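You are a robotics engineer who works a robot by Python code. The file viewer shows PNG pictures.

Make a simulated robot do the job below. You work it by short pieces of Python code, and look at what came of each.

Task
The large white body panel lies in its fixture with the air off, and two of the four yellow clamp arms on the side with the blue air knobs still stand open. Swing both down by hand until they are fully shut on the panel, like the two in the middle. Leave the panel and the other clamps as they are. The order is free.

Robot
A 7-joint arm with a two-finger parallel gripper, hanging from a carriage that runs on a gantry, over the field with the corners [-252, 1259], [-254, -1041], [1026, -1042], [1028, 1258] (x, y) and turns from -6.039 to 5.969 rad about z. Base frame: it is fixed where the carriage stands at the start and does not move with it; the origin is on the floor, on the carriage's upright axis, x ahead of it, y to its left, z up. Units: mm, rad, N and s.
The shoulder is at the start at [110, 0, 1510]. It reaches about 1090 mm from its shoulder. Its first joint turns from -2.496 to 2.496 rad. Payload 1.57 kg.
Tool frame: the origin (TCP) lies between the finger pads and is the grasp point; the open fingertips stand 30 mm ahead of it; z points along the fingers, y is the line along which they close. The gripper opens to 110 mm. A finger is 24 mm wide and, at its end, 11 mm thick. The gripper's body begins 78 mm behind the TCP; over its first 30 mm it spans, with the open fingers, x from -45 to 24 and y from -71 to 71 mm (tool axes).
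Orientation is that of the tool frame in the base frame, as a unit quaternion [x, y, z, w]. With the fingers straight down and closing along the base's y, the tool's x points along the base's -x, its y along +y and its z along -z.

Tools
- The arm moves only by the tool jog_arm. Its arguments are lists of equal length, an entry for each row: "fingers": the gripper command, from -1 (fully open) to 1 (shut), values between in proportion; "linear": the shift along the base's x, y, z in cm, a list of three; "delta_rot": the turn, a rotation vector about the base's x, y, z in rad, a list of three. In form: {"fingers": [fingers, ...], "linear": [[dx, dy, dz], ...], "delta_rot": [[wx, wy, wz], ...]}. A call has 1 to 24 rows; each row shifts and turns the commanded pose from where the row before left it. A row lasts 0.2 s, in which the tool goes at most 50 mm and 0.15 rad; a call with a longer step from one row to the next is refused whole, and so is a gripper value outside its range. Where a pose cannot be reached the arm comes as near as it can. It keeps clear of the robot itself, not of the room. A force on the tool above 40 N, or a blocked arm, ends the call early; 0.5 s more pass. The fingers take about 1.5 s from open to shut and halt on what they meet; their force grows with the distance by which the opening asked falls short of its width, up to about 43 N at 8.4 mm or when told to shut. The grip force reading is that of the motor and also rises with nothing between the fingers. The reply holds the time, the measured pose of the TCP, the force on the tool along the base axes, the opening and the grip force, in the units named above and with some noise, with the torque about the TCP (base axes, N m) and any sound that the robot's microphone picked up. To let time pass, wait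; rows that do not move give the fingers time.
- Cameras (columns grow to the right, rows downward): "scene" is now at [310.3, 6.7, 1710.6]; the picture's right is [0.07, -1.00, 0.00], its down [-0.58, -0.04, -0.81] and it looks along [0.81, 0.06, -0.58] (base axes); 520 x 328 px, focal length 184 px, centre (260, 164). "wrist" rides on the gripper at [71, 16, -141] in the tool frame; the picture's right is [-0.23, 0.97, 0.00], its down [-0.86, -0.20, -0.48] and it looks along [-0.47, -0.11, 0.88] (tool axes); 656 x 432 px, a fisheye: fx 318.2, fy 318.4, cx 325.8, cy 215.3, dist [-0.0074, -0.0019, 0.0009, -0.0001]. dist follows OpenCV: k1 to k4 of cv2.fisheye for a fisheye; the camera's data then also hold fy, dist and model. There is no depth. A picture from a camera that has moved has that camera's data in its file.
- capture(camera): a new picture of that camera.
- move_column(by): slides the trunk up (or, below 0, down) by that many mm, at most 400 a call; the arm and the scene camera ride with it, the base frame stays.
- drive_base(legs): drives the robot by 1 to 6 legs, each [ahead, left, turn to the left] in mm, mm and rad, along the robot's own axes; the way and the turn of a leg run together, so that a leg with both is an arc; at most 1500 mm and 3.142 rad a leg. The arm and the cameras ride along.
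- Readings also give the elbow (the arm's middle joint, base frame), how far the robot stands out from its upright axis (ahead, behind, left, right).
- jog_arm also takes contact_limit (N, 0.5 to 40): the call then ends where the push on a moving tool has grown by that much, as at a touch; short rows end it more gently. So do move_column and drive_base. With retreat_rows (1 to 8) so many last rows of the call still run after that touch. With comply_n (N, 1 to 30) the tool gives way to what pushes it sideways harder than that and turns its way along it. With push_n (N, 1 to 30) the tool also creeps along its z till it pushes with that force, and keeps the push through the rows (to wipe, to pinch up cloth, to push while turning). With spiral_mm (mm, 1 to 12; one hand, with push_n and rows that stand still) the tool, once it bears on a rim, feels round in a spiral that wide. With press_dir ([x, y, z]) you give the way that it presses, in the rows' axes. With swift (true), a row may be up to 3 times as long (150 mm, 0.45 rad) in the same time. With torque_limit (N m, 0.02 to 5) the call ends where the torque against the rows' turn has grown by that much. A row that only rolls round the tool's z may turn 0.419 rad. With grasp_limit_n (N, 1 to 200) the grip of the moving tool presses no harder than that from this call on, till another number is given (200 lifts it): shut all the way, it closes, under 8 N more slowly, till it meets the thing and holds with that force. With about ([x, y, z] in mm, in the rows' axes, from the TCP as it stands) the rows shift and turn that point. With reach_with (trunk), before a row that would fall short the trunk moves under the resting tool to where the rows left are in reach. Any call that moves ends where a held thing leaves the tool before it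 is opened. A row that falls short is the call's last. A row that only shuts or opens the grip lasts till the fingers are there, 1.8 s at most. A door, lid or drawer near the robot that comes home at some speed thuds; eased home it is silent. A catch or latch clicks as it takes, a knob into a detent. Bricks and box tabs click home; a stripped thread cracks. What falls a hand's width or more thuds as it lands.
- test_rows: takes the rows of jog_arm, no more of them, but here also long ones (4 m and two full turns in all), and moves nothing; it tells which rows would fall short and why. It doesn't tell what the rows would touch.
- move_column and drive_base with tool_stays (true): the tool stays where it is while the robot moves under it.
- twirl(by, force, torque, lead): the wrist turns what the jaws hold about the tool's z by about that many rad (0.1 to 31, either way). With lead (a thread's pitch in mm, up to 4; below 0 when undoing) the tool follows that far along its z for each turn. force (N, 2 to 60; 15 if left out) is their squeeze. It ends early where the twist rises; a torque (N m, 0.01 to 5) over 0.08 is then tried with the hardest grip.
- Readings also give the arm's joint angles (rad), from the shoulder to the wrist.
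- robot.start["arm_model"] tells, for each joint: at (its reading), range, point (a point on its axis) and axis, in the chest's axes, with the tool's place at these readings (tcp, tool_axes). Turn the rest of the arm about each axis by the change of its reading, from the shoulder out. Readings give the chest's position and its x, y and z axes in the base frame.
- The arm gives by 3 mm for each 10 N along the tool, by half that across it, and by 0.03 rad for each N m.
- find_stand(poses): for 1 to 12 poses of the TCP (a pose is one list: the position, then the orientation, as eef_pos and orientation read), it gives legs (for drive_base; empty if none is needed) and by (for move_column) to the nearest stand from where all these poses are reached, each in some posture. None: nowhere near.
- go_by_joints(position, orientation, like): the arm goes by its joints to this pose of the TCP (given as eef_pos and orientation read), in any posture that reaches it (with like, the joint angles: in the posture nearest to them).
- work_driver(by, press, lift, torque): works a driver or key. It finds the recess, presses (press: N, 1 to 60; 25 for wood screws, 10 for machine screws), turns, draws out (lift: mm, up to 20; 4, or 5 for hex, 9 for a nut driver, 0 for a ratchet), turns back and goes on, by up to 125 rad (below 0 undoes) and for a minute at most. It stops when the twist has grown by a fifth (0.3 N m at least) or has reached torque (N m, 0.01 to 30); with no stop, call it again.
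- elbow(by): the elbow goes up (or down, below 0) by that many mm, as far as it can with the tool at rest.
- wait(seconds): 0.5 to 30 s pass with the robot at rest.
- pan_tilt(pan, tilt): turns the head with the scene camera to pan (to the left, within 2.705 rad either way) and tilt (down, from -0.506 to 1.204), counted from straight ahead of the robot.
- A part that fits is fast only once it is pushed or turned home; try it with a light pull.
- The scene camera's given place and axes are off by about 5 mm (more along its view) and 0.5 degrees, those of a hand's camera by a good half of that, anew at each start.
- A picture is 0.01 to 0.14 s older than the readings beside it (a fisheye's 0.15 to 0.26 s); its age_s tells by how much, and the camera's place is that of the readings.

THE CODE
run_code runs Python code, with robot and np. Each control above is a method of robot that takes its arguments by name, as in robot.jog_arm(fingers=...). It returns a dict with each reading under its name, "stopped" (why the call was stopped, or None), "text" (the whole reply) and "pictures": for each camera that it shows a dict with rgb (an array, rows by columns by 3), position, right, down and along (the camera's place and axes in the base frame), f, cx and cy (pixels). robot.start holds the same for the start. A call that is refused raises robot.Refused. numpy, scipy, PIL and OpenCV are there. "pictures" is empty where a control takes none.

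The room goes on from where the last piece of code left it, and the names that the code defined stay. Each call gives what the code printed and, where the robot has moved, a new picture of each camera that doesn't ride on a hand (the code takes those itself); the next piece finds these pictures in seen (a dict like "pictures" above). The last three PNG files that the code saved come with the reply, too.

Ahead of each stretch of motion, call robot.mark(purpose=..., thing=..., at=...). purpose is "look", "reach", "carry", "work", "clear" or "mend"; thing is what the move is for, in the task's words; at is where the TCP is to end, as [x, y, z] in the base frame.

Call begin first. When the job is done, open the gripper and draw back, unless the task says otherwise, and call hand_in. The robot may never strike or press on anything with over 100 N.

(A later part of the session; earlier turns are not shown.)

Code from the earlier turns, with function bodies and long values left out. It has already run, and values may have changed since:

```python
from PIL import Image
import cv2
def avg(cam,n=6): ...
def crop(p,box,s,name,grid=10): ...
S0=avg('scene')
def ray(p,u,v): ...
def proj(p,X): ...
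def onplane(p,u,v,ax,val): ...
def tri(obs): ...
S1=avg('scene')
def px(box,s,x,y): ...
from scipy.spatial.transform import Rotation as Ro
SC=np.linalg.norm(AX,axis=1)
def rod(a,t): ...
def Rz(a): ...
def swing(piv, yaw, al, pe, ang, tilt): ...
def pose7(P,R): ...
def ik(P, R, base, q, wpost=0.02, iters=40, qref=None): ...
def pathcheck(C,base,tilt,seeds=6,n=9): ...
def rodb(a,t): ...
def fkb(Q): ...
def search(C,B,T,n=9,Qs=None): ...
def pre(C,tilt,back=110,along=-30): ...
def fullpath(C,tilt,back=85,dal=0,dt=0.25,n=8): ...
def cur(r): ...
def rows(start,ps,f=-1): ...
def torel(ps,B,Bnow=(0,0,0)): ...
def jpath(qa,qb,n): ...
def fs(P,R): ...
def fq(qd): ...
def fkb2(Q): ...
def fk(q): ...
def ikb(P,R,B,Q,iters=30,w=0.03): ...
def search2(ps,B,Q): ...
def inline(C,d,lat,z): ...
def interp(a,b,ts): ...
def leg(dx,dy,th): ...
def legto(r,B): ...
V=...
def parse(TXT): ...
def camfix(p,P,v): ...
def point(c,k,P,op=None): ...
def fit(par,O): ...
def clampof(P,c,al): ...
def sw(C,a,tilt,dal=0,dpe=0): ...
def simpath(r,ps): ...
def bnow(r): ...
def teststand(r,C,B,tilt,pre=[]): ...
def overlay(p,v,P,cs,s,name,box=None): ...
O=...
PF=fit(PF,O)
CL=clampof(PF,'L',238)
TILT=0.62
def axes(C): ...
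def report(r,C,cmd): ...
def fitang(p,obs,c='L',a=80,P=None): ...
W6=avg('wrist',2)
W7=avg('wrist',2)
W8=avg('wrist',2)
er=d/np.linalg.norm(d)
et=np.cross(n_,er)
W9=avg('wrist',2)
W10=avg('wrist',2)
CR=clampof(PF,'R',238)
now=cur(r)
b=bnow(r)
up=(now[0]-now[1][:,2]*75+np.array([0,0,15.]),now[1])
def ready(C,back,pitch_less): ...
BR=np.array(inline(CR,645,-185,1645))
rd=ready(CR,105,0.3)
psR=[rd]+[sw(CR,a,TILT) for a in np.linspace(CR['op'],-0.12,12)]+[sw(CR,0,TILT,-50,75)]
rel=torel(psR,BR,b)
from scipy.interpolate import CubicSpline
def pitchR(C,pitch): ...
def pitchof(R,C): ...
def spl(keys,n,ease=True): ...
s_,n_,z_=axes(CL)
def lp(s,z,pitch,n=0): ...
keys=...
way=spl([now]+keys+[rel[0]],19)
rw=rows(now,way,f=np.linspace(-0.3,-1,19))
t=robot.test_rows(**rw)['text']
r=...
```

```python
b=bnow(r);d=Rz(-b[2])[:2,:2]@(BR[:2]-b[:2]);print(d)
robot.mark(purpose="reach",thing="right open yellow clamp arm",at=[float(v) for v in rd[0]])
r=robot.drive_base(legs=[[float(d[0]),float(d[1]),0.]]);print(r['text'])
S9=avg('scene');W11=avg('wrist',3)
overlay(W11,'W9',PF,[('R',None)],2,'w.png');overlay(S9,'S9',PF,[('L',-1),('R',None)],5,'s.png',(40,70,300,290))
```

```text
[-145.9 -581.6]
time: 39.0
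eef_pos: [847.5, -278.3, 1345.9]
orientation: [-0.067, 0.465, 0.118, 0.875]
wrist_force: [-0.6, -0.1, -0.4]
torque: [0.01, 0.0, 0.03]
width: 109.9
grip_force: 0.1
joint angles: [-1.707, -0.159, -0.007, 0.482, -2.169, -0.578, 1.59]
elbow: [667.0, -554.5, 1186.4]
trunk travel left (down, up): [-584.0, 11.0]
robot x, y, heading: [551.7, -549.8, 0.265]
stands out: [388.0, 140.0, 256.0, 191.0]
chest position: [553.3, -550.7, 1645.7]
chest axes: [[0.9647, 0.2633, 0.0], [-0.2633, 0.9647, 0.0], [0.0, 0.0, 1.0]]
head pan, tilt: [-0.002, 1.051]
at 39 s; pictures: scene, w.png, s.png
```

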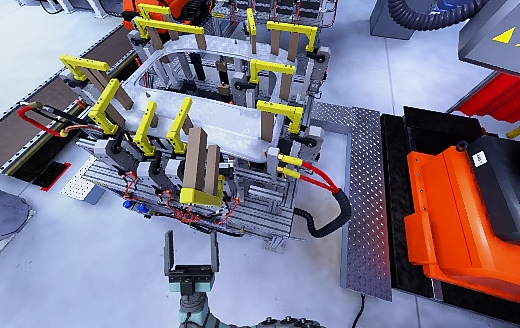

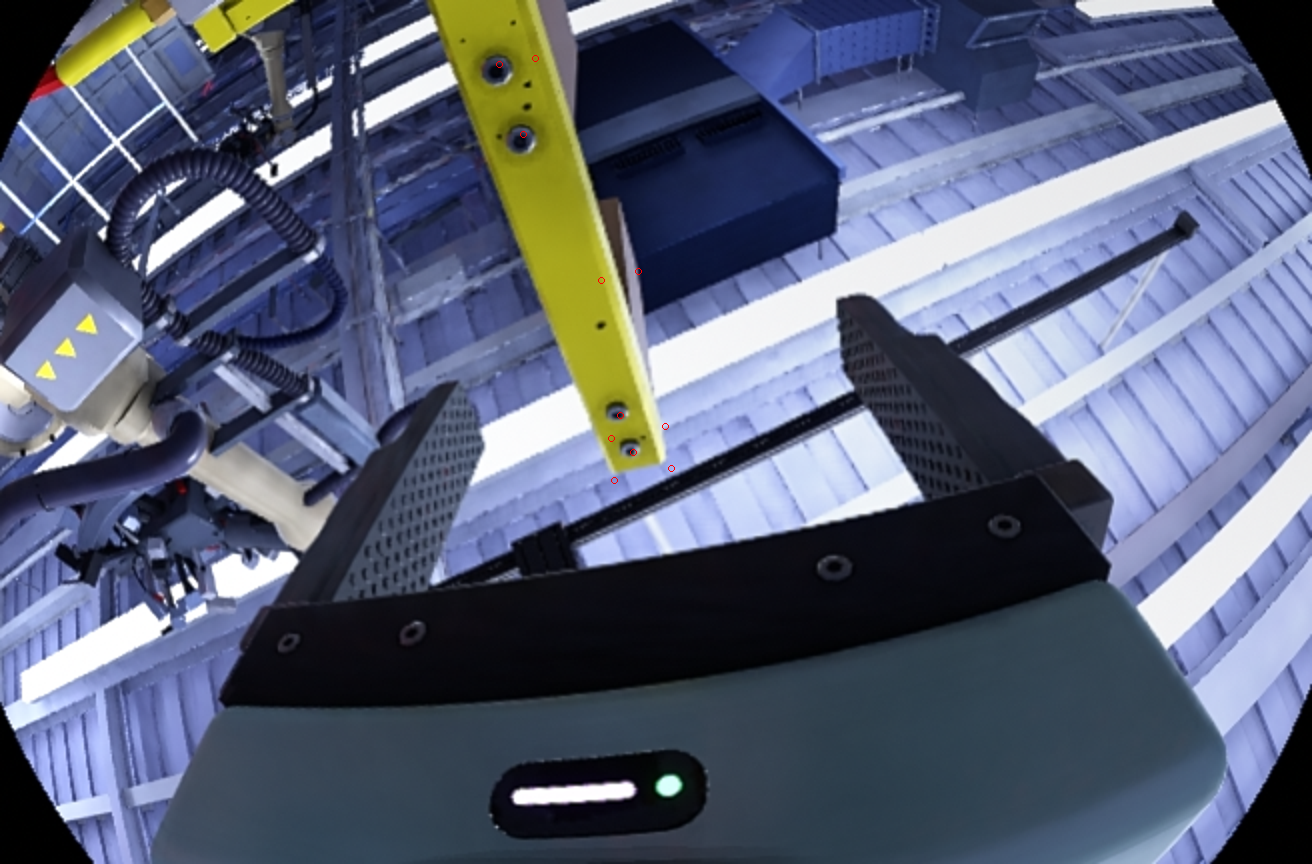

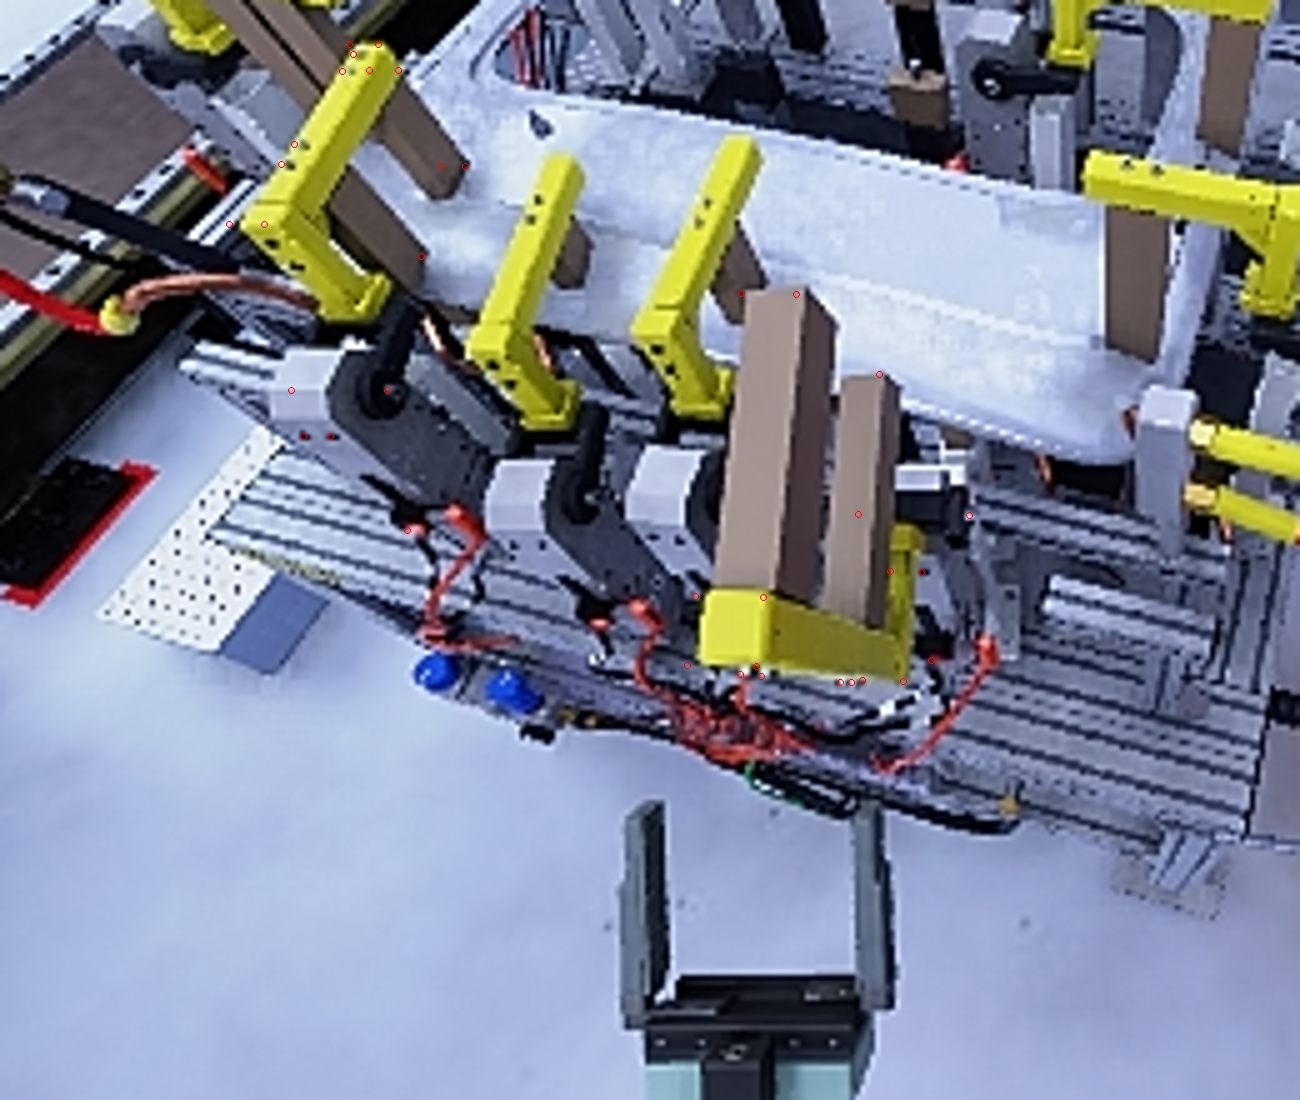

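```python
V['S9']=(S9,(40,70),5);V['W9']=(W11,(0,0),2)
O+=parse('''R tipFL S9 706 592
R tipFR S9 772 592
R tipNL S9 700 662
R tipNR S9 768 664
R brL S9 748 290
R brR S9 805 288
R br2R S9 886 375
R pivR S9 969 516
R holeR S9 923 572
R botR S9 907 680
L pivR S9 392 390
L holeL S9 305 437
L holeR S9 333 437
L led S9 415 528
R b4 W9 497 70
R b3 W9 520 139
R b2 W9 617 411
R b1 W9 630 449''')
PF2=dict(PF)
for v in('S9','W9'):
    for k in range(3):PF2[v+'r%d'%k]=0
PF2=fit(PF2,O)
for al in (238,255,270):
  CR=clampof(PF2,'R',al)
  for tl in (0.58,0.64):
    G=sw(CR,CR['op'],tl)
    ps=interp(cur(r),G,[0.5,1])+[sw(CR,a,tl) for a in np.linspace(CR['op'],-0.12,17)][1:]+[sw(CR,0,tl,-50,75)]
    print(al,tl,robot.test_rows(**rows(cur(r),ps))['text'][:140])
```

```text
rms 0.7677267081715592
('L', 'tipNL', 'W2c') [ 3.3 -0. ]
('L', 'botL', 'S0a') [2.5 1.2]
('R', 'pivL', 'W1b') [-1.9  4.2]
('R', 'tipFL', 'W1b') [ 0.9 -2.1]
('R', 'botL', 'W1b') [-3.  -0.7]
('R', 'brR', 'S2b') [-0.5  2. ]
('H', 'gL', 'W2') [-2.9  0.2]
hs -52.7(1.1), hn 12.8(0.3), hz 0.3(1.1), pn 46.7(0.6), ls -79.2(1.7), lz -146.9(2.2), w 14.9(0.2), bw 13.6(0.4), bh 2.9(0.6), Ax 1103.4(2.0), Ay 175.3(1.4), Az 1077.8(1.8), Ayaw 16.2(0.2), Ara 69.5(1.7), Ar1 125.9(1.5), Ar2 95.9(1.5), Atip 318.0(7.1), Atop 147.3(5.3), Bx 1130.9(1.9), By 13.1(1.4), Bz 1125.0(1.9), Byaw 8.2(0.3), Bra 70.4(1.7), Br1 124.0(1.6), Br2 94.0(1.6), Btip 315.4(6.7), Btop 143.6(4.8), Lx 1133.4(2.3), Ly 374.1(1.5), Lz 1147.8(2.0), Lyaw 15.1(0.2), Lop 105.0(0.4), Ltop 150.9(2.1), Ltip 316.9(2.2), Lknee 67.4(1.9), Lb1 296.7(2.1), Lb2 270.7(2.1), Lb3 165.3(2.1), Lb4 139.4(2.0), Lbra 311.4(2.0), Lbrp 0.5(2.6), Lbr2a 175.7(4.1), Lbr2p -0.6(3.2), Rx 1134.2(1.7), Ry -228.6(1.5), Rz 1191.9(2.0), Ryaw 14.7(0.2), Rop 105.3(0.2), Rtop 138.8(1.3), Rtip 360.1(1.7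), Rknee 68.1(1.7), Rb1 338.9(1.7), Rb2 312.3(1.7), Rb3 179.2(1.7), Rb4 153.6(1.7), Rbra 353.7(1.6), Rbrp -37.9(1.5), Rbr2a 191.6(2.0), Rbr2p -55.2(1.6), S0 -0.2(1.6), S1 0.8(2.0), S2 12.5(1.2), S3 -0.3(0.1), S4 0.0(0.1), S5 -0.0(0.1), W0 0.5(1.3), W1 0.3(0.9), W2 2.1(1.3), W3 0.2(0.2), W4 0.4(0.1), W5 -0.1(0.1)
238 0.58 every row is in reach
238 0.64 every row is in reach
255 0.58 would fall short: row 18 (row 18: the arm can't take that pose from this posture; short by 5.0 mm and 0.017 rad; another posture of the arm 
255 0.64 every row is in reach
270 0.58 would fall short: row 18 (row 18: the arm can't take that pose from this posture; short by 17.0 mm and 0.052 rad; another posture of the arm
270 0.64 would fall short: row 18 (row 18: the arm can't take that pose from this posture; short by 6.0 mm and 0.017 rad; another posture of the arm
at 39 s; pictures: scene
```

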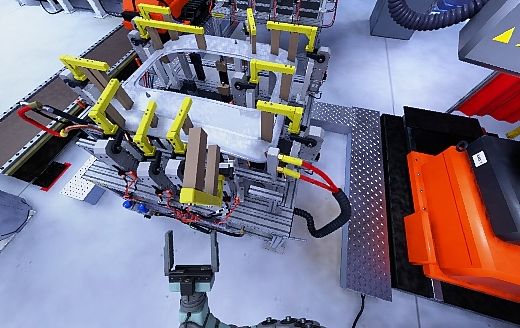

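```python
PF=PF2;CR=clampof(PF,'R',252);TILT=0.63
CR['piv']=CR['piv']-1.2*axes(CR)[1]
G=sw(CR,CR['op'],TILT);print(G[0])
way=spl([cur(r),sw(CR,CR['op'],TILT-0.13,dal=-8,dpe=45),G],7)
rw=rows(cur(r),way+[G],f=[-1,-0.9,-0.7,-0.5,-0.3,-0.1,0.1,1])
print(np.round([p for p,_ in way]))
t=robot.test_rows(**rw)['text'];print(t)
if t.startswith('every'):
    robot.mark(purpose="reach",thing="right open yellow clamp arm",at=[float(v) for v in G[0]])
    r=robot.jog_arm(**rw);cmd=G;report(r,CR,cmd)
    W12=avg('wrist',2);overlay(W12,'W0',PF,[('R',None)],2,'w.png')
```

```text
[ 947.9 -278.6 1400.3]
[[ 856. -281. 1351.]
 [ 871. -285. 1360.]
 [ 889. -289. 1370.]
 [ 907. -289. 1380.]
 [ 925. -286. 1390.]
 [ 940. -281. 1396.]
 [ 948. -279. 1400.]]
every row is in reach
stopped None | angle 105.4 radius 283.8 n -1.6 | F tan,rad,n [ 1.9 -1.1 -7.1] | T [-0.03, 0.11, 0.12] | err [-0.4 -0.1 -1.6] rot err deg [ 0.1 -0.1 -0.2] w 29.9
time: 41.6
eef_pos: [948.1, -280.2, 1400.0]
orientation: [-0.041, 0.327, 0.119, 0.937]
wrist_force: [3.9, -6.3, 0.5]
torque: [-0.12, 0.09, 0.06]
width: 29.9
grip_force: 42.8
joint angles: [-1.36, -0.15, 0.3, 0.436, -1.899, -0.583, 1.84]
elbow: [781.5, -539.9, 1206.4]
joints allow a turn about the tool's z of: [1.222, -5.411]
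trunk travel left (down, up): [-584.0, 11.0]
robot x, y, heading: [551.8, -550.2, 0.263]
stands out: [482.0, 140.0, 221.0, 189.0]
chest position: [552.3, -551.4, 1646.3]
chest axes: [[0.9648, 0.263, 0.0002], [-0.263, 0.9648, -0.0006], [-0.0004, 0.0005, 1.0]]
head pan, tilt: [-0.002, 1.051]
at 42 s; pictures: scene, w.png
```

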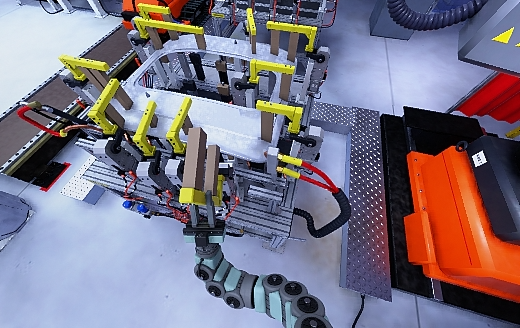

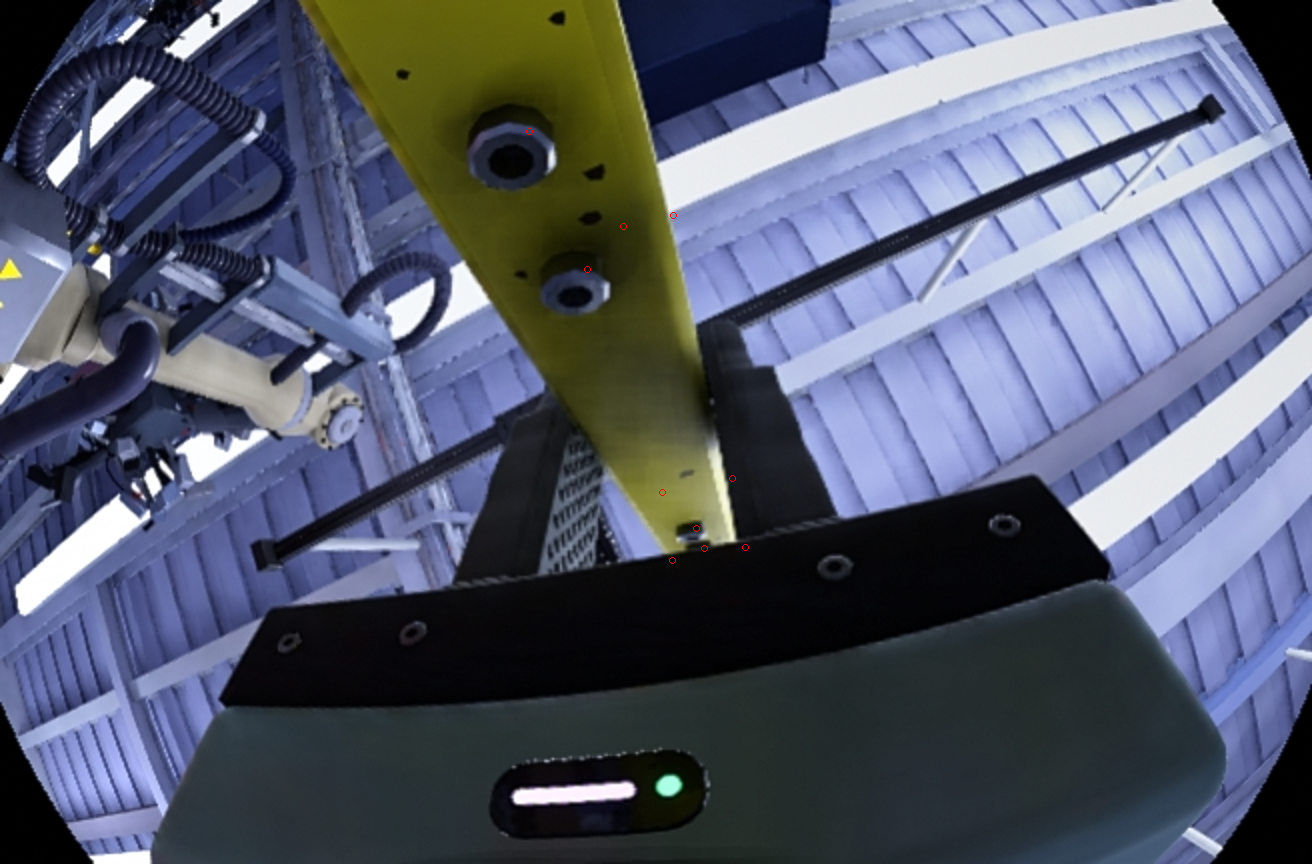

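```python
CR['piv']=CR['piv']-1.4*axes(CR)[1]
a0=np.degrees(CR['op'])
angs=a0-np.cumsum([0.8,1.2]+[1.6]*8+[2]*13+[1.2])
way=[sw(CR,np.radians(a),TILT) for a in angs]
robot.mark(purpose="work",thing="right open yellow clamp arm",at=[float(v) for v in sw(CR,0,TILT)[0]])
r=robot.jog_arm(**rows(cmd,way,f=1));cmd=way[-1];print(angs[-1]);report(r,CR,cmd)
W13=avg('wrist',2);overlay(W13,'W0',PF,[('R',angs[-1]+1)],2,'w.png')
```

```text
63.34998125032145
stopped None | angle 65.1 radius 283.3 n -1.1 | F tan,rad,n [-11.7   5.4  -1.8] | T [-0.02, 0.04, 0.64] | err [-8.6 -0.4 -1.1] rot err deg [-0.4  1.  -0. ] w 30.1
time: 46.9
eef_pos: [1123.1, -235.4, 1475.0]
orientation: [-0.084, 0.648, 0.096, 0.751]
wrist_force: [-11.1, -4.8, 4.9]
torque: [-0.18, 0.61, 0.04]
width: 30.1
grip_force: 42.9
joint angles: [-0.6, -0.007, 0.176, 0.637, -0.705, -0.38, 0.668]
elbow: [798.2, -437.0, 1275.6]
joints allow a turn about the tool's z of: [4.189, -4.014]
trunk travel left (down, up): [-584.0, 11.0]
robot x, y, heading: [551.8, -550.1, 0.265]
stands out: [667.0, 140.0, 223.0, 114.0]
chest position: [552.0, -550.3, 1646.5]
chest axes: [[0.9648, 0.2631, -0.0009], [-0.2631, 0.9648, -0.0001], [0.0009, 0.0003, 1.0]]
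head pan, tilt: [-0.002, 1.051]
at 47 s; pictures: scene, w.png
```

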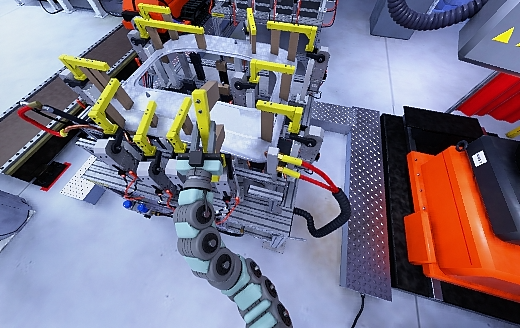

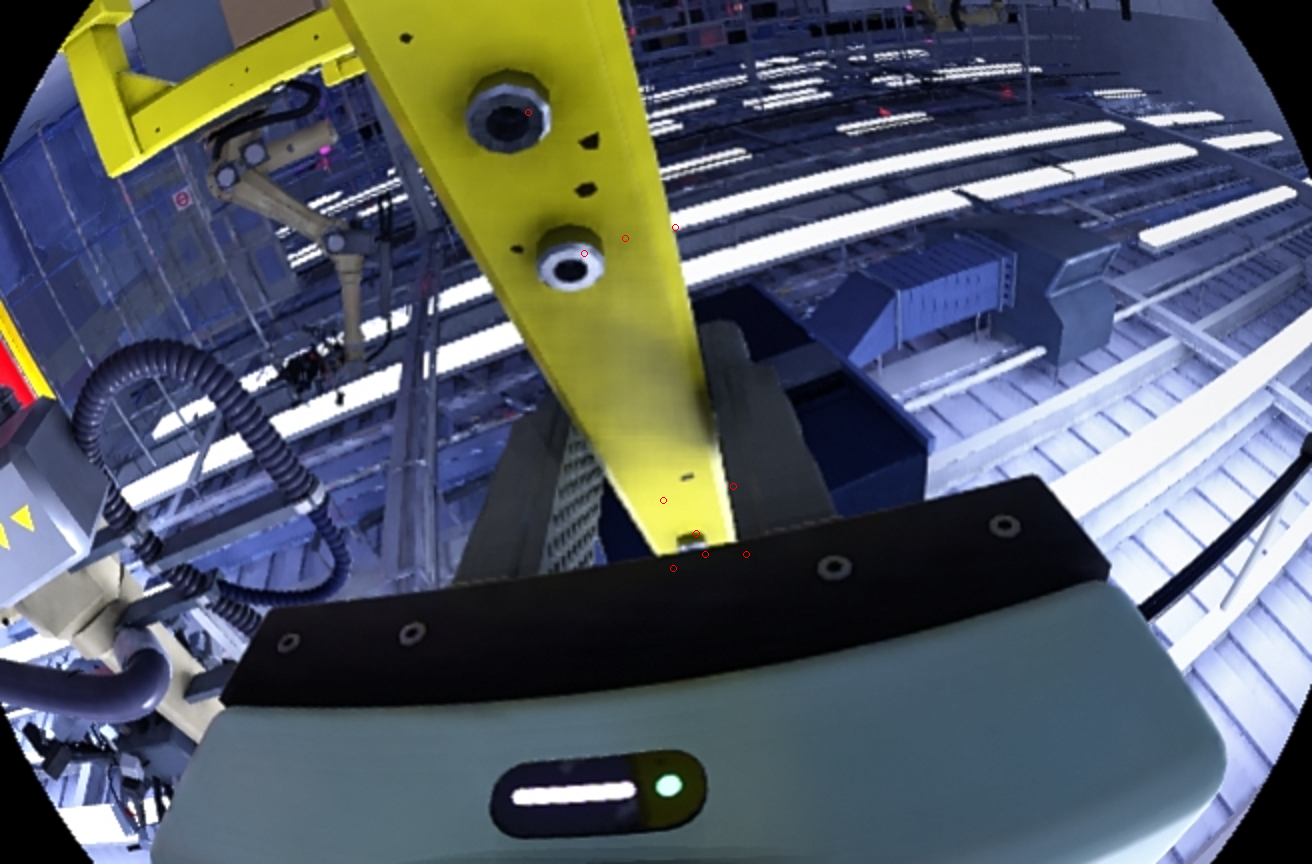

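```python
print(fitang(W13,{'b4':(509,112),'b3':(570,259),'b2':(691,546)},c='R',a=65))
a0=angs[-1]
angs=a0-np.cumsum([1.2,2]+[2.65]*20+[2,1.2])
nR=axes(CR)[1];p0=CR['piv'].copy();way=[]
for i,a in enumerate(angs):
    f=(i+1)/len(angs);CR['piv']=p0-nR*0.7*f;way.append(sw(CR,np.radians(a),TILT,dal=1.8*min(1,2*f),dpe=0.8*min(1,2*f)))
t=robot.test_rows(**rows(cmd,way,f=1))['text'];print(t)
if t.startswith('every'):
    r=robot.jog_arm(**rows(cmd,way,f=1));cmd=way[-1];print(angs[-1]);report(r,CR,cmd)
    W14=avg('wrist',2);overlay(W14,'W0',PF,[('R',angs[-1]+1.5)],2,'w.png')
```

```text
(array([65.2, -1.8, -0. ]), array([-0.6,  0.2,  0.2, -0.1,  1.3, -0.4]))
every row is in reach
3.949981250321464
stopped None | angle 4.1 radius 283.6 n 0.6 | F tan,rad,n [-3.6  2.4 -0.1] | T [-0.05, 0.03, 0.54] | err [-0.7 -2.3  0.6] rot err deg [-0.1  0.8  0. ] w 30.0
time: 52.2
eef_pos: [1368.8, -170.0, 1340.1]
orientation: [-0.12, 0.934, 0.044, 0.333]
wrist_force: [0.2, -0.1, 4.3]
torque: [-0.14, 0.52, 0.06]
width: 30.0
grip_force: 42.7
joint angles: [-0.367, 0.358, 0.091, 0.286, -0.072, -0.52, 0.225]
elbow: [1026.9, -306.3, 1459.3]
joints allow a turn about the tool's z of: [2.793, -3.142]
trunk travel left (down, up): [-584.0, 11.0]
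robot x, y, heading: [551.9, -550.1, 0.265]
stands out: [917.0, 140.0, 209.0, 100.0]
chest position: [553.0, -550.8, 1646.3]
chest axes: [[0.9647, 0.2632, 0.0004], [-0.2632, 0.9647, 0.0002], [-0.0003, -0.0003, 1.0]]
head pan, tilt: [-0.002, 1.051]
at 52 s; pictures: scene, w.png
```

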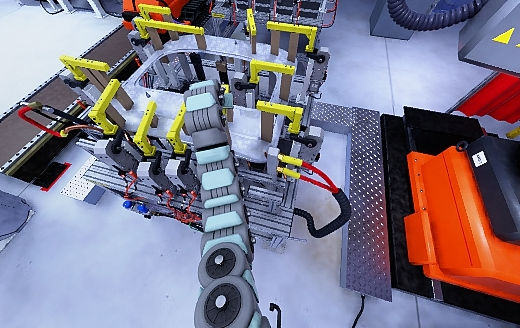

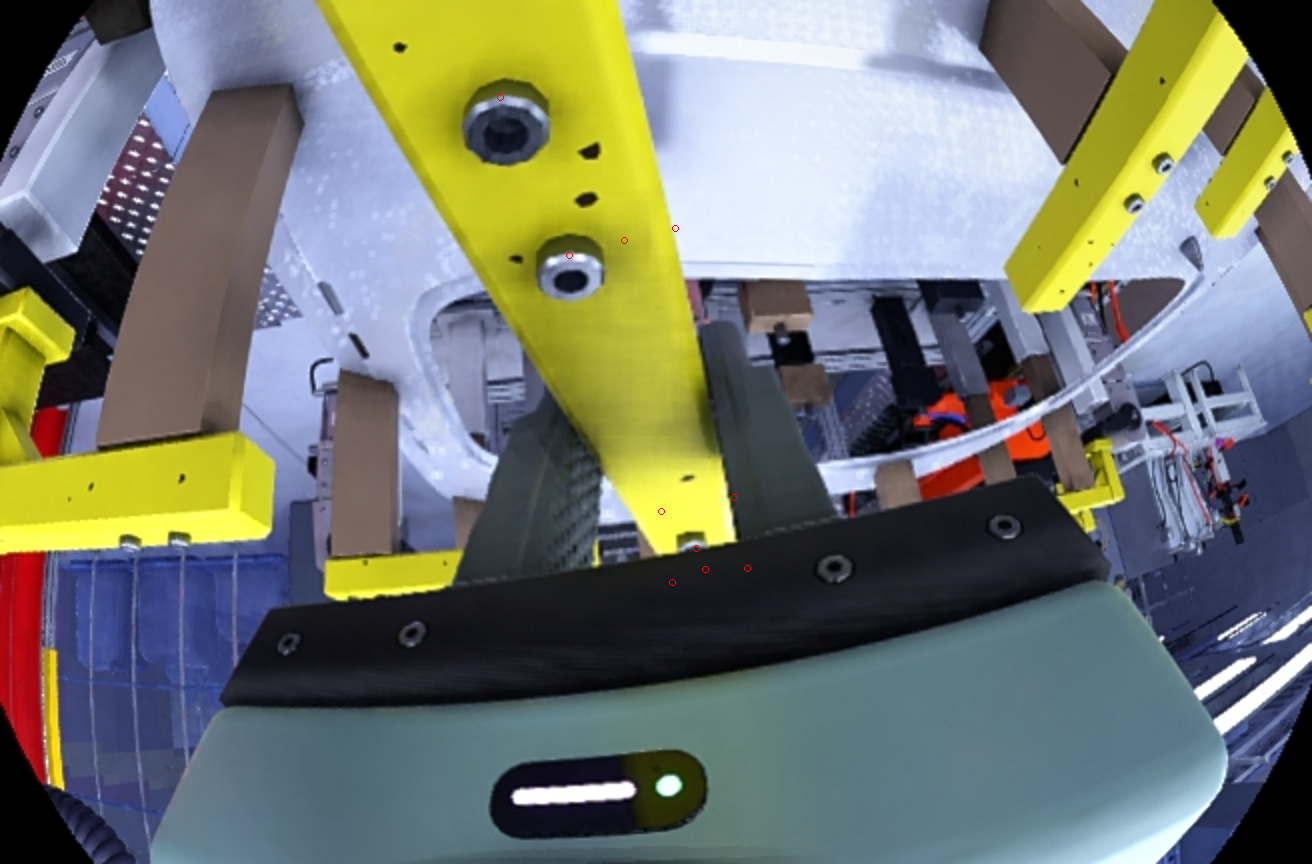

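```python
print(fitang(W14,{'b4':(506,122),'b3':(571,268),'b2':(691,545)},c='R',a=5))
a0=angs[-1]
angs=a0-np.cumsum([0.9]*4+[0.6]*3+[0,0])
way=[sw(CR,np.radians(a),TILT,dal=2.2,dpe=1.0) for a in angs]
r=robot.jog_arm(**rows(cmd,way,f=1));cmd=way[-1];print(angs[-1]);report(r,CR,cmd)
W15=avg('wrist',2);overlay(W15,'W0',PF,[('R',0)],2,'w.png')
```

```text
(array([ 4.8, -0.9,  2.2]), array([-0.6, -0.3,  0. ,  0.7,  1.8, -1. ]))
-1.4500187496785353
stopped None | angle -0.9 radius 284.2 n -0.3 | F tan,rad,n [-6.2 -5.1 -1.4] | T [0.04, 0.01, -0.28] | err [-2.7 -2.2 -0.3] rot err deg [ 0.1 -0.6 -0.1] w 30.0
time: 54.1
eef_pos: [1381.1, -167.7, 1318.7]
orientation: [-0.121, 0.945, 0.038, 0.3]
wrist_force: [-6.7, -3.2, 3.3]
mean force: [-7.29, -2.43, 5.05]
torque: [0.1, -0.26, -0.03]
width: 30.0
grip_force: 42.7
joint angles: [-0.358, 0.393, 0.086, 0.222, -0.068, -0.49, 0.216]
elbow: [1039.3, -303.4, 1478.0]
joints allow a turn about the tool's z of: [2.967, -3.142]
trunk travel left (down, up): [-584.0, 11.0]
robot x, y, heading: [551.6, -550.2, 0.265]
stands out: [929.0, 140.0, 209.0, 100.0]
chest position: [553.2, -550.4, 1647.3]
chest axes: [[0.9647, 0.2633, -0.0003], [-0.2633, 0.9647, 0.0], [0.0003, 0.0, 1.0]]
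head pan, tilt: [-0.002, 1.051]
at 54 s; pictures: scene, w.png
```

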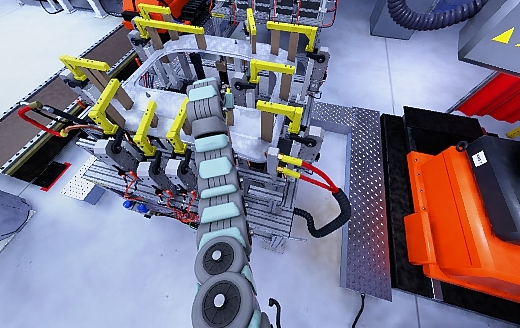

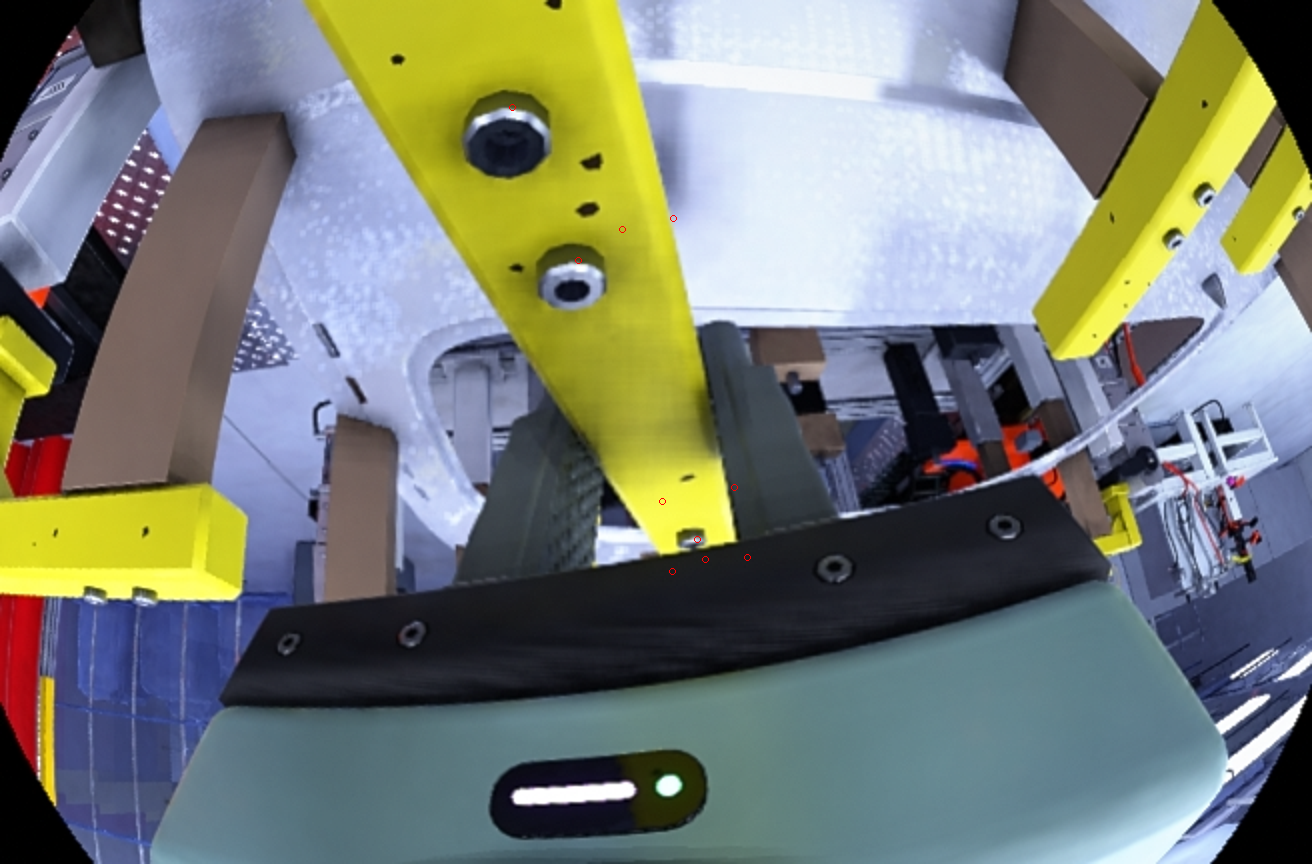

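```python
print(fitang(W15,{'b4':(507,134),'b3':(571,277),'b2':(691,540)},c='R',a=0))
s_,n_,z_=axes(CR);d=cur(r)[0]-CR['piv'];er=d/np.linalg.norm(d);et=np.cross(n_,er)
r=robot.jog_arm(fingers=[1]*4,linear=[[float(v) for v in et*0.28-er*0.04]]*2+[[0,0,0]]*2,delta_rot=[[0,0,0]]*4)
report(r,CR,cmd)
W16=avg('wrist',2);overlay(W16,'W0',PF,[('R',0)],2,'w.png')
```

```text
(array([-0.4, -1.8,  2.3]), array([-0.8, -0.2,  0.5,  0.4,  1.1, -0.7]))
stopped None | angle -0.9 radius 284.3 n -0.2 | F tan,rad,n [-22.4  -8.9  -1.8] | T [0.01, 0.04, -0.56] | err [-2.7 -2.  -0.2] rot err deg [ 0.1 -0.5 -0.1] w 30.0
time: 55.0
eef_pos: [1381.2, -167.6, 1318.7]
orientation: [-0.121, 0.946, 0.038, 0.3]
wrist_force: [-16.9, -6.3, 16.1]
mean force: [-16.88, -6.65, 17.17]
torque: [0.18, -0.53, 0.01]
width: 30.0
grip_force: 43.3
joint angles: [-0.358, 0.394, 0.086, 0.22, -0.068, -0.49, 0.216]
elbow: [1041.9, -301.0, 1480.0]
joints allow a turn about the tool's z of: [2.967, -3.491]
trunk travel left (down, up): [-584.0, 11.0]
robot x, y, heading: [551.6, -550.2, 0.265]
stands out: [929.0, 140.0, 209.0, 100.0]
chest position: [553.3, -550.4, 1647.3]
chest axes: [[0.9647, 0.2633, -0.0001], [-0.2633, 0.9647, 0.0001], [0.0001, -0.0001, 1.0]]
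head pan, tilt: [-0.002, 1.051]
at 55 s; pictures: scene, w.png
```

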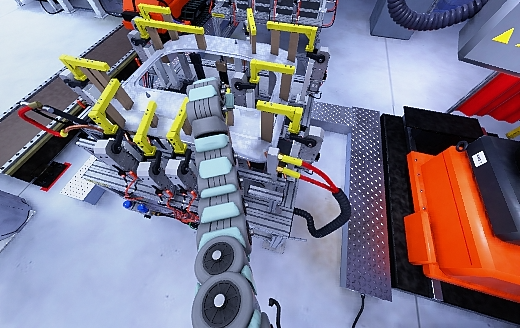

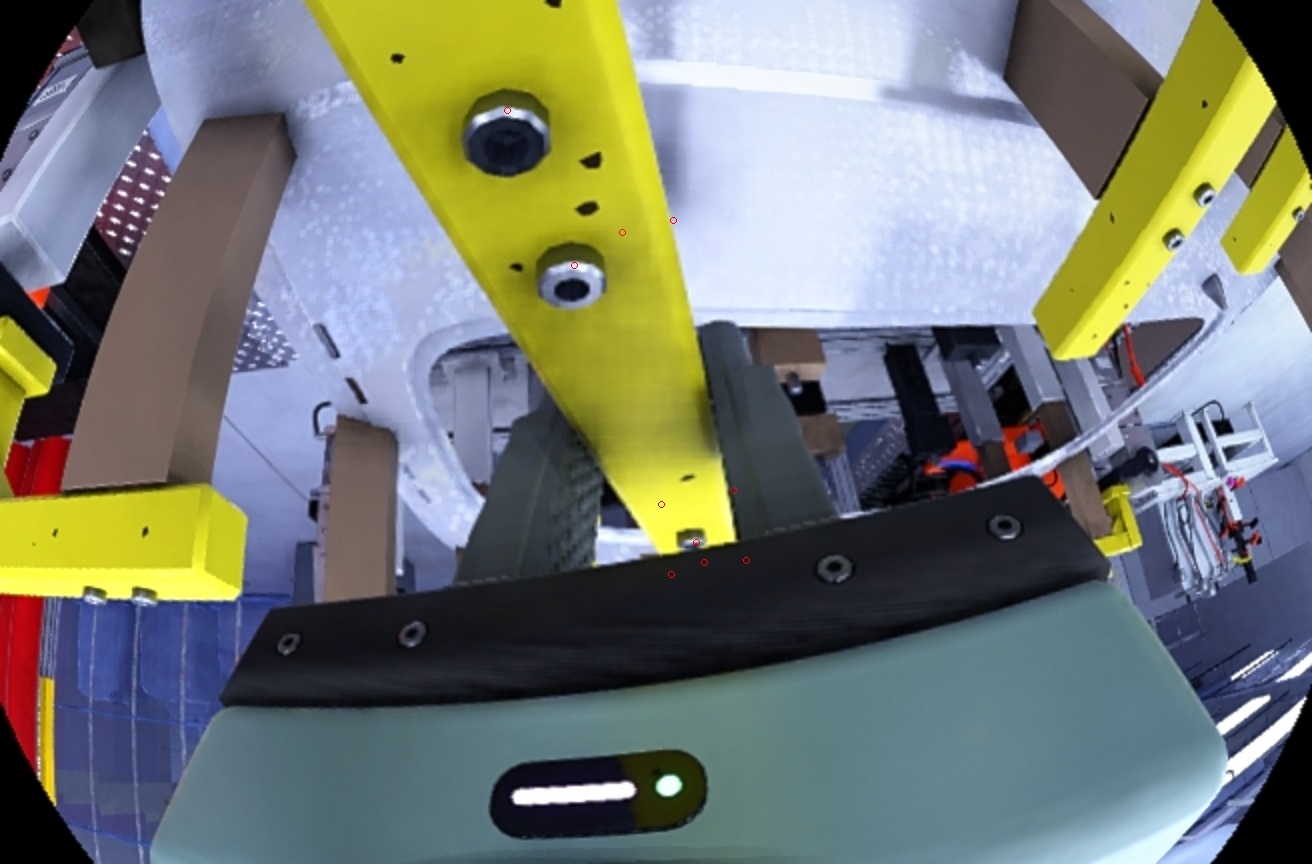

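```python
def beamdir(p,show=None):
    a=p['rgb'].astype(float);Y=(np.minimum(a[...,0],a[...,1])-a[...,2])/(a.sum(2)/3+20)
    Y=cv2.GaussianBlur(Y,(0,0),0.7)
    q=camfix(p,PF,'W0');Ls=[];Rs=[]
    for v in list(range(3,150,2))+list(range(252,272,2)):
        ul=152+v*(322-152)/277.;ur=308+v*(368-308)/277.
        for u0,out,sg in ((ul,Ls,1),(ur,Rs,-1)):
            us=np.arange(int(u0)-16,int(u0)+17);g=np.gradient(Y[v,us])*sg;i=np.argmax(g[2:-2])+2
            if g[i]>0.03:
                w=np.clip(g[i-2:i+3],0,None);out.append(((us[i-2:i+3]*w).sum()/w.sum(),v))
    ns=[]
    for E in (Ls,Rs):
        D=np.array([ray(q,u,v)[1] for u,v in E]);m=np.ones(len(D),bool)
        for it in range(6):
            n=np.linalg.svd(D[m])[2][-1];e=D@n*318;m=np.abs(e)<max(0.5,2*np.std(e[m]))
        ns.append(n);print('  n',m.sum(),len(D),'%.2f'%np.std(e[m]),end='')
    d=np.cross(*ns);d/=np.linalg.norm(d);d*=np.sign(d@q['along']);return np.round([np.degrees(np.arcsin(d[2])),np.degrees(np.arctan2(d[1],d[0]))],2).tolist()
for nm,p in (('L 41',W6),('L 5',W7),('L shut a',W8),('L shut b',W9),('L shut c',W10),('R 65',W13),('R 5',W14),('R shut a',W15),('R shut b',W16)): print(' ',nm,beamdir(p))
```

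```text
n 61 84 0.35  n 56 84 0.61  L 41 [40.77, 13.82]
  n 78 84 0.18  n 73 84 0.15  L 5 [6.23, 14.78]
  n 74 84 0.15  n 77 84 0.18  L shut a [-0.57, 14.88]
  n 82 84 0.60  n 74 84 0.15  L shut b [0.57, 14.8]
  n 84 84 0.62  n 76 84 0.19  L shut c [0.7, 14.95]
  n 59 83 0.25  n 72 84 0.63  R 65 [65.6, 13.89]
  n 76 84 0.16  n 70 84 0.19  R 5 [4.22, 14.36]
  n 78 84 0.16  n 63 84 0.19  R shut a [-0.31, 14.82]
  n 78 84 0.15  n 65 84 0.22  R shut b [-0.27, 14.85]
at 55 s; pictures: none, as the robot has not moved
```

```python
now=cur(r)
def rp(s,z,pitch,n=0): return (CR['piv']+s*s_+n*n_+np.array([0,0,z-CR['piv'][2]]),pitchR(CR,np.radians(pitch)))
for keys in ([rp(205,1388,40),rp(70,1422,70),rp(-110,1410,98)],[rp(205,1385,43),rp(70,1415,76),rp(-110,1400,104)]):
    way=spl([now]+keys,14)
    rw=rows(now,way,f=np.linspace(-0.3,-1,14))
    rw['fingers']=[1,-0.2]+rw['fingers'];rw['linear']=[[float(v) for v in -et*0.7-er*0.1],[0,0,0]]+rw['linear'];rw['delta_rot']=[[0,0,0]]*2+rw['delta_rot']
    print(np.linalg.norm(rw['linear'],axis=1).max(),np.linalg.norm(rw['delta_rot'],axis=1).max())
    t=robot.test_rows(**rw)['text'];print(t)
    if t.startswith('every'):
        robot.mark(purpose="clear",thing="right yellow clamp arm",at=[float(v) for v in way[-1][0]])
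        r=robot.jog_arm(**rw);print(r['text'])
        S10=avg('scene');overlay(S10,'S9',PF,[('L',-0.5),('R',-0.5)],6,'s.png',(70,50,310,230))
        W17=avg('wrist',2);Image.fromarray(W17['rgb']).rotate(180).resize((1312,864),Image.BICUBIC).save('w.png')
        break
```

```text
3.729753847838894 0.12303838520773594
would fall short: row 12, 13, 14, 15, 16 (row 12: joint 4 at its end (1 is at the shoulder); short by 9.0 mm and 0.017 rad; the last pose is in reach with the trunk moved by -450.0 mm; with reach_with the robot looks for a place from which the rows are in reach)
3.5362457334547845 0.12900494647302674
every row is in reach
time: 59.4
eef_pos: [1030.5, -260.4, 1399.0]
orientation: [-0.079, 0.614, 0.101, 0.779]
wrist_force: [0.1, 0.4, 0.3]
torque: [-0.05, 0.02, 0.01]
width: 109.5
grip_force: 0.0
joint angles: [-0.876, -0.129, 0.155, 0.623, -1.269, -0.368, 1.131]
elbow: [717.9, -510.4, 1230.1]
joints allow a turn about the tool's z of: [1.92, -4.363]
trunk travel left (down, up): [-584.0, 11.0]
robot x, y, heading: [551.7, -550.2, 0.265]
stands out: [570.0, 140.0, 226.0, 178.0]
chest position: [551.2, -550.9, 1647.0]
chest axes: [[0.9647, 0.2633, 0.0], [-0.2633, 0.9647, 0.0], [0.0, 0.0, 1.0]]
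head pan, tilt: [-0.002, 1.051]
at 59 s; pictures: scene, s.png, w.png
```

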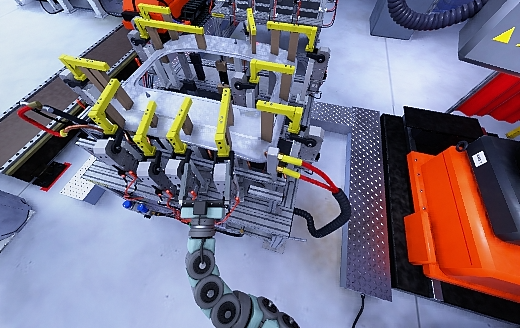

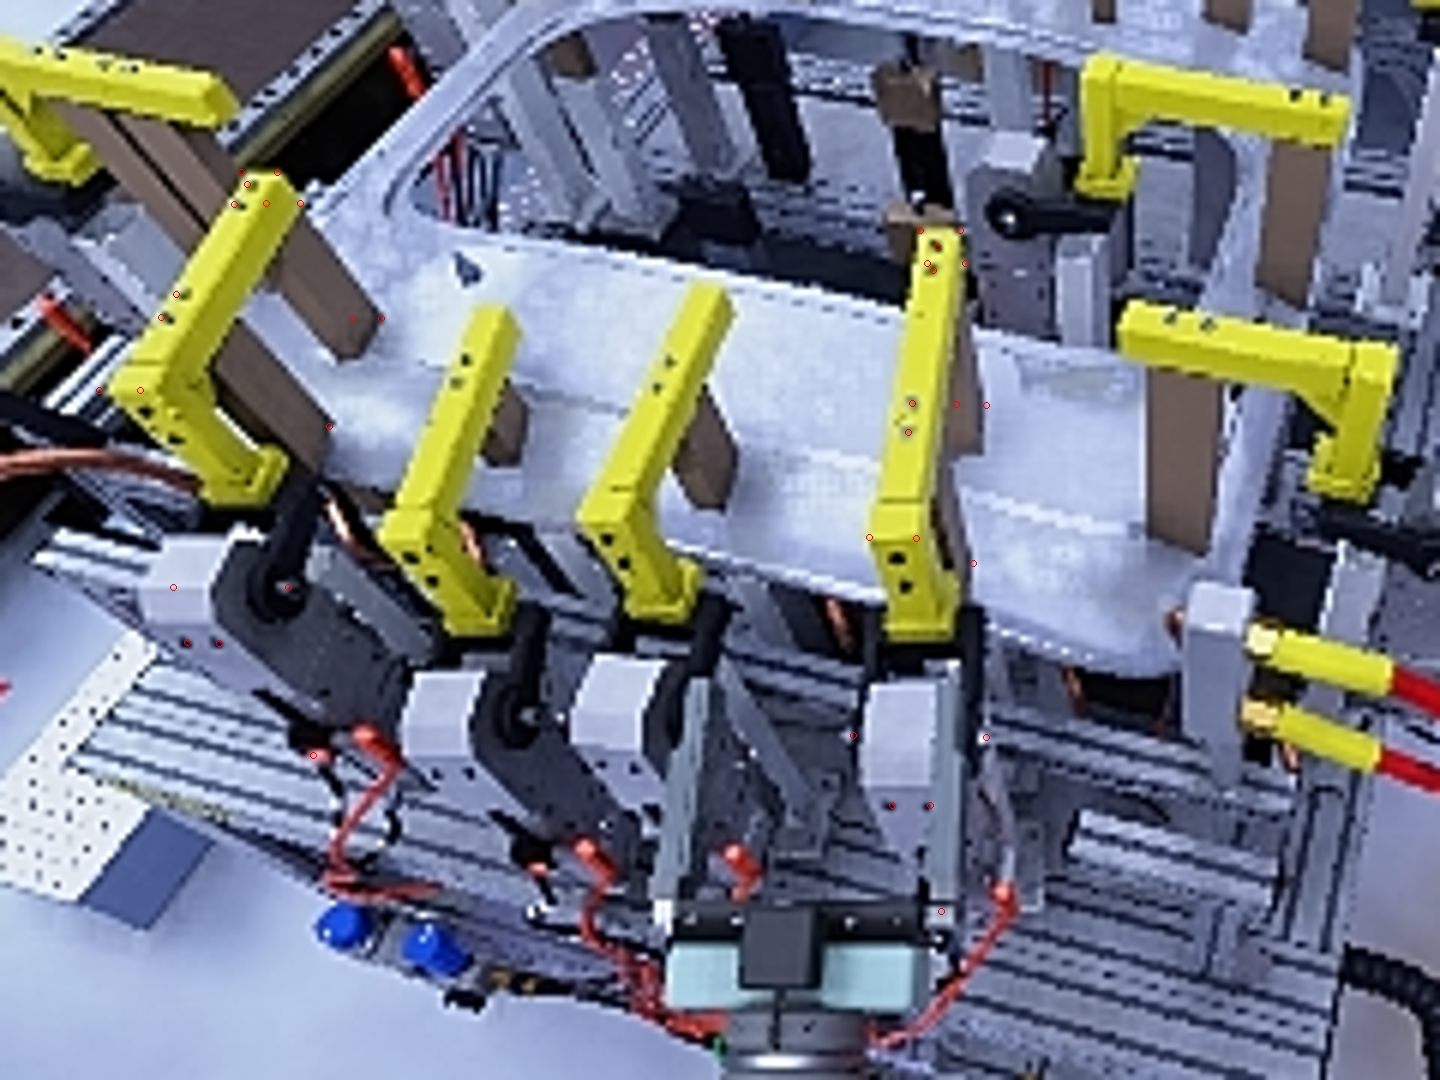

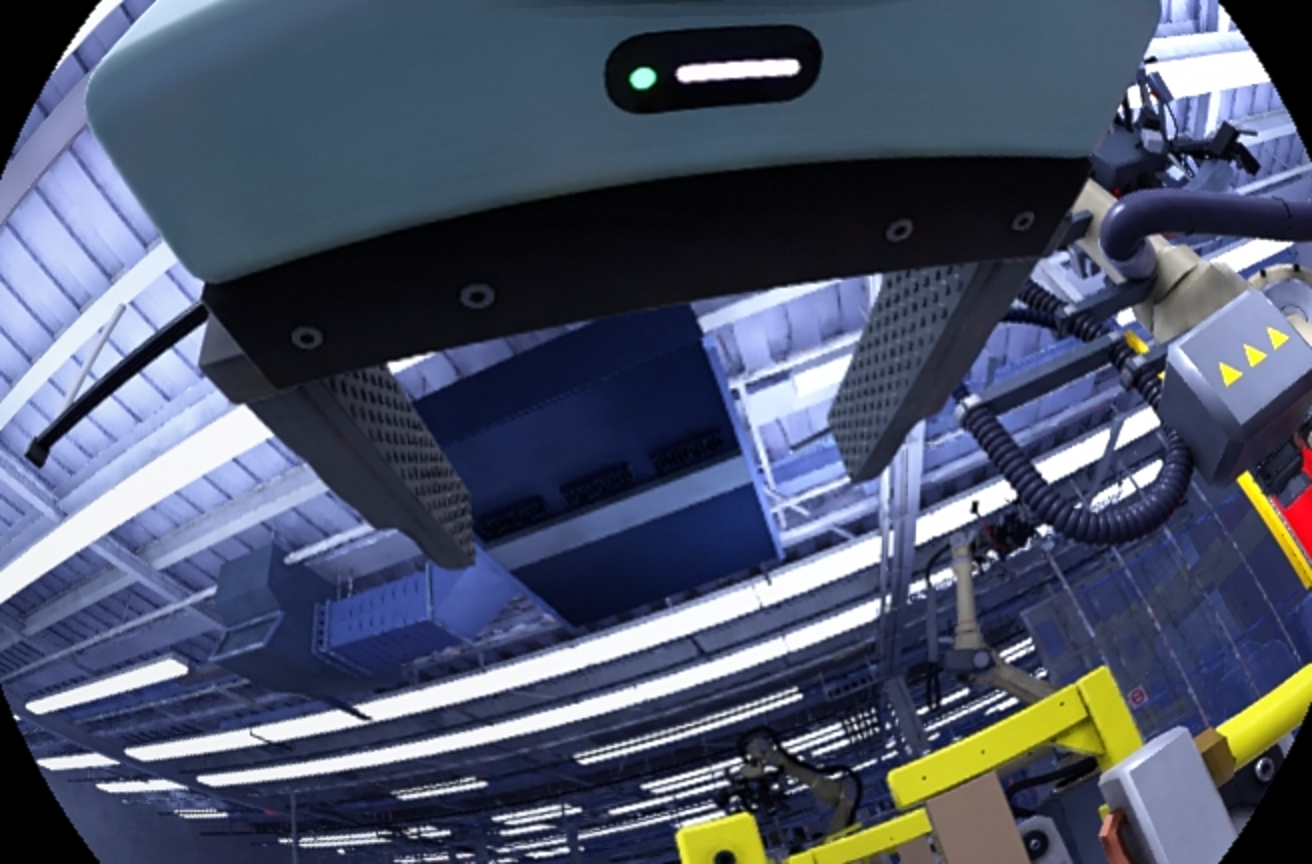

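Request:
hand_in()

```text
Handed in.
```

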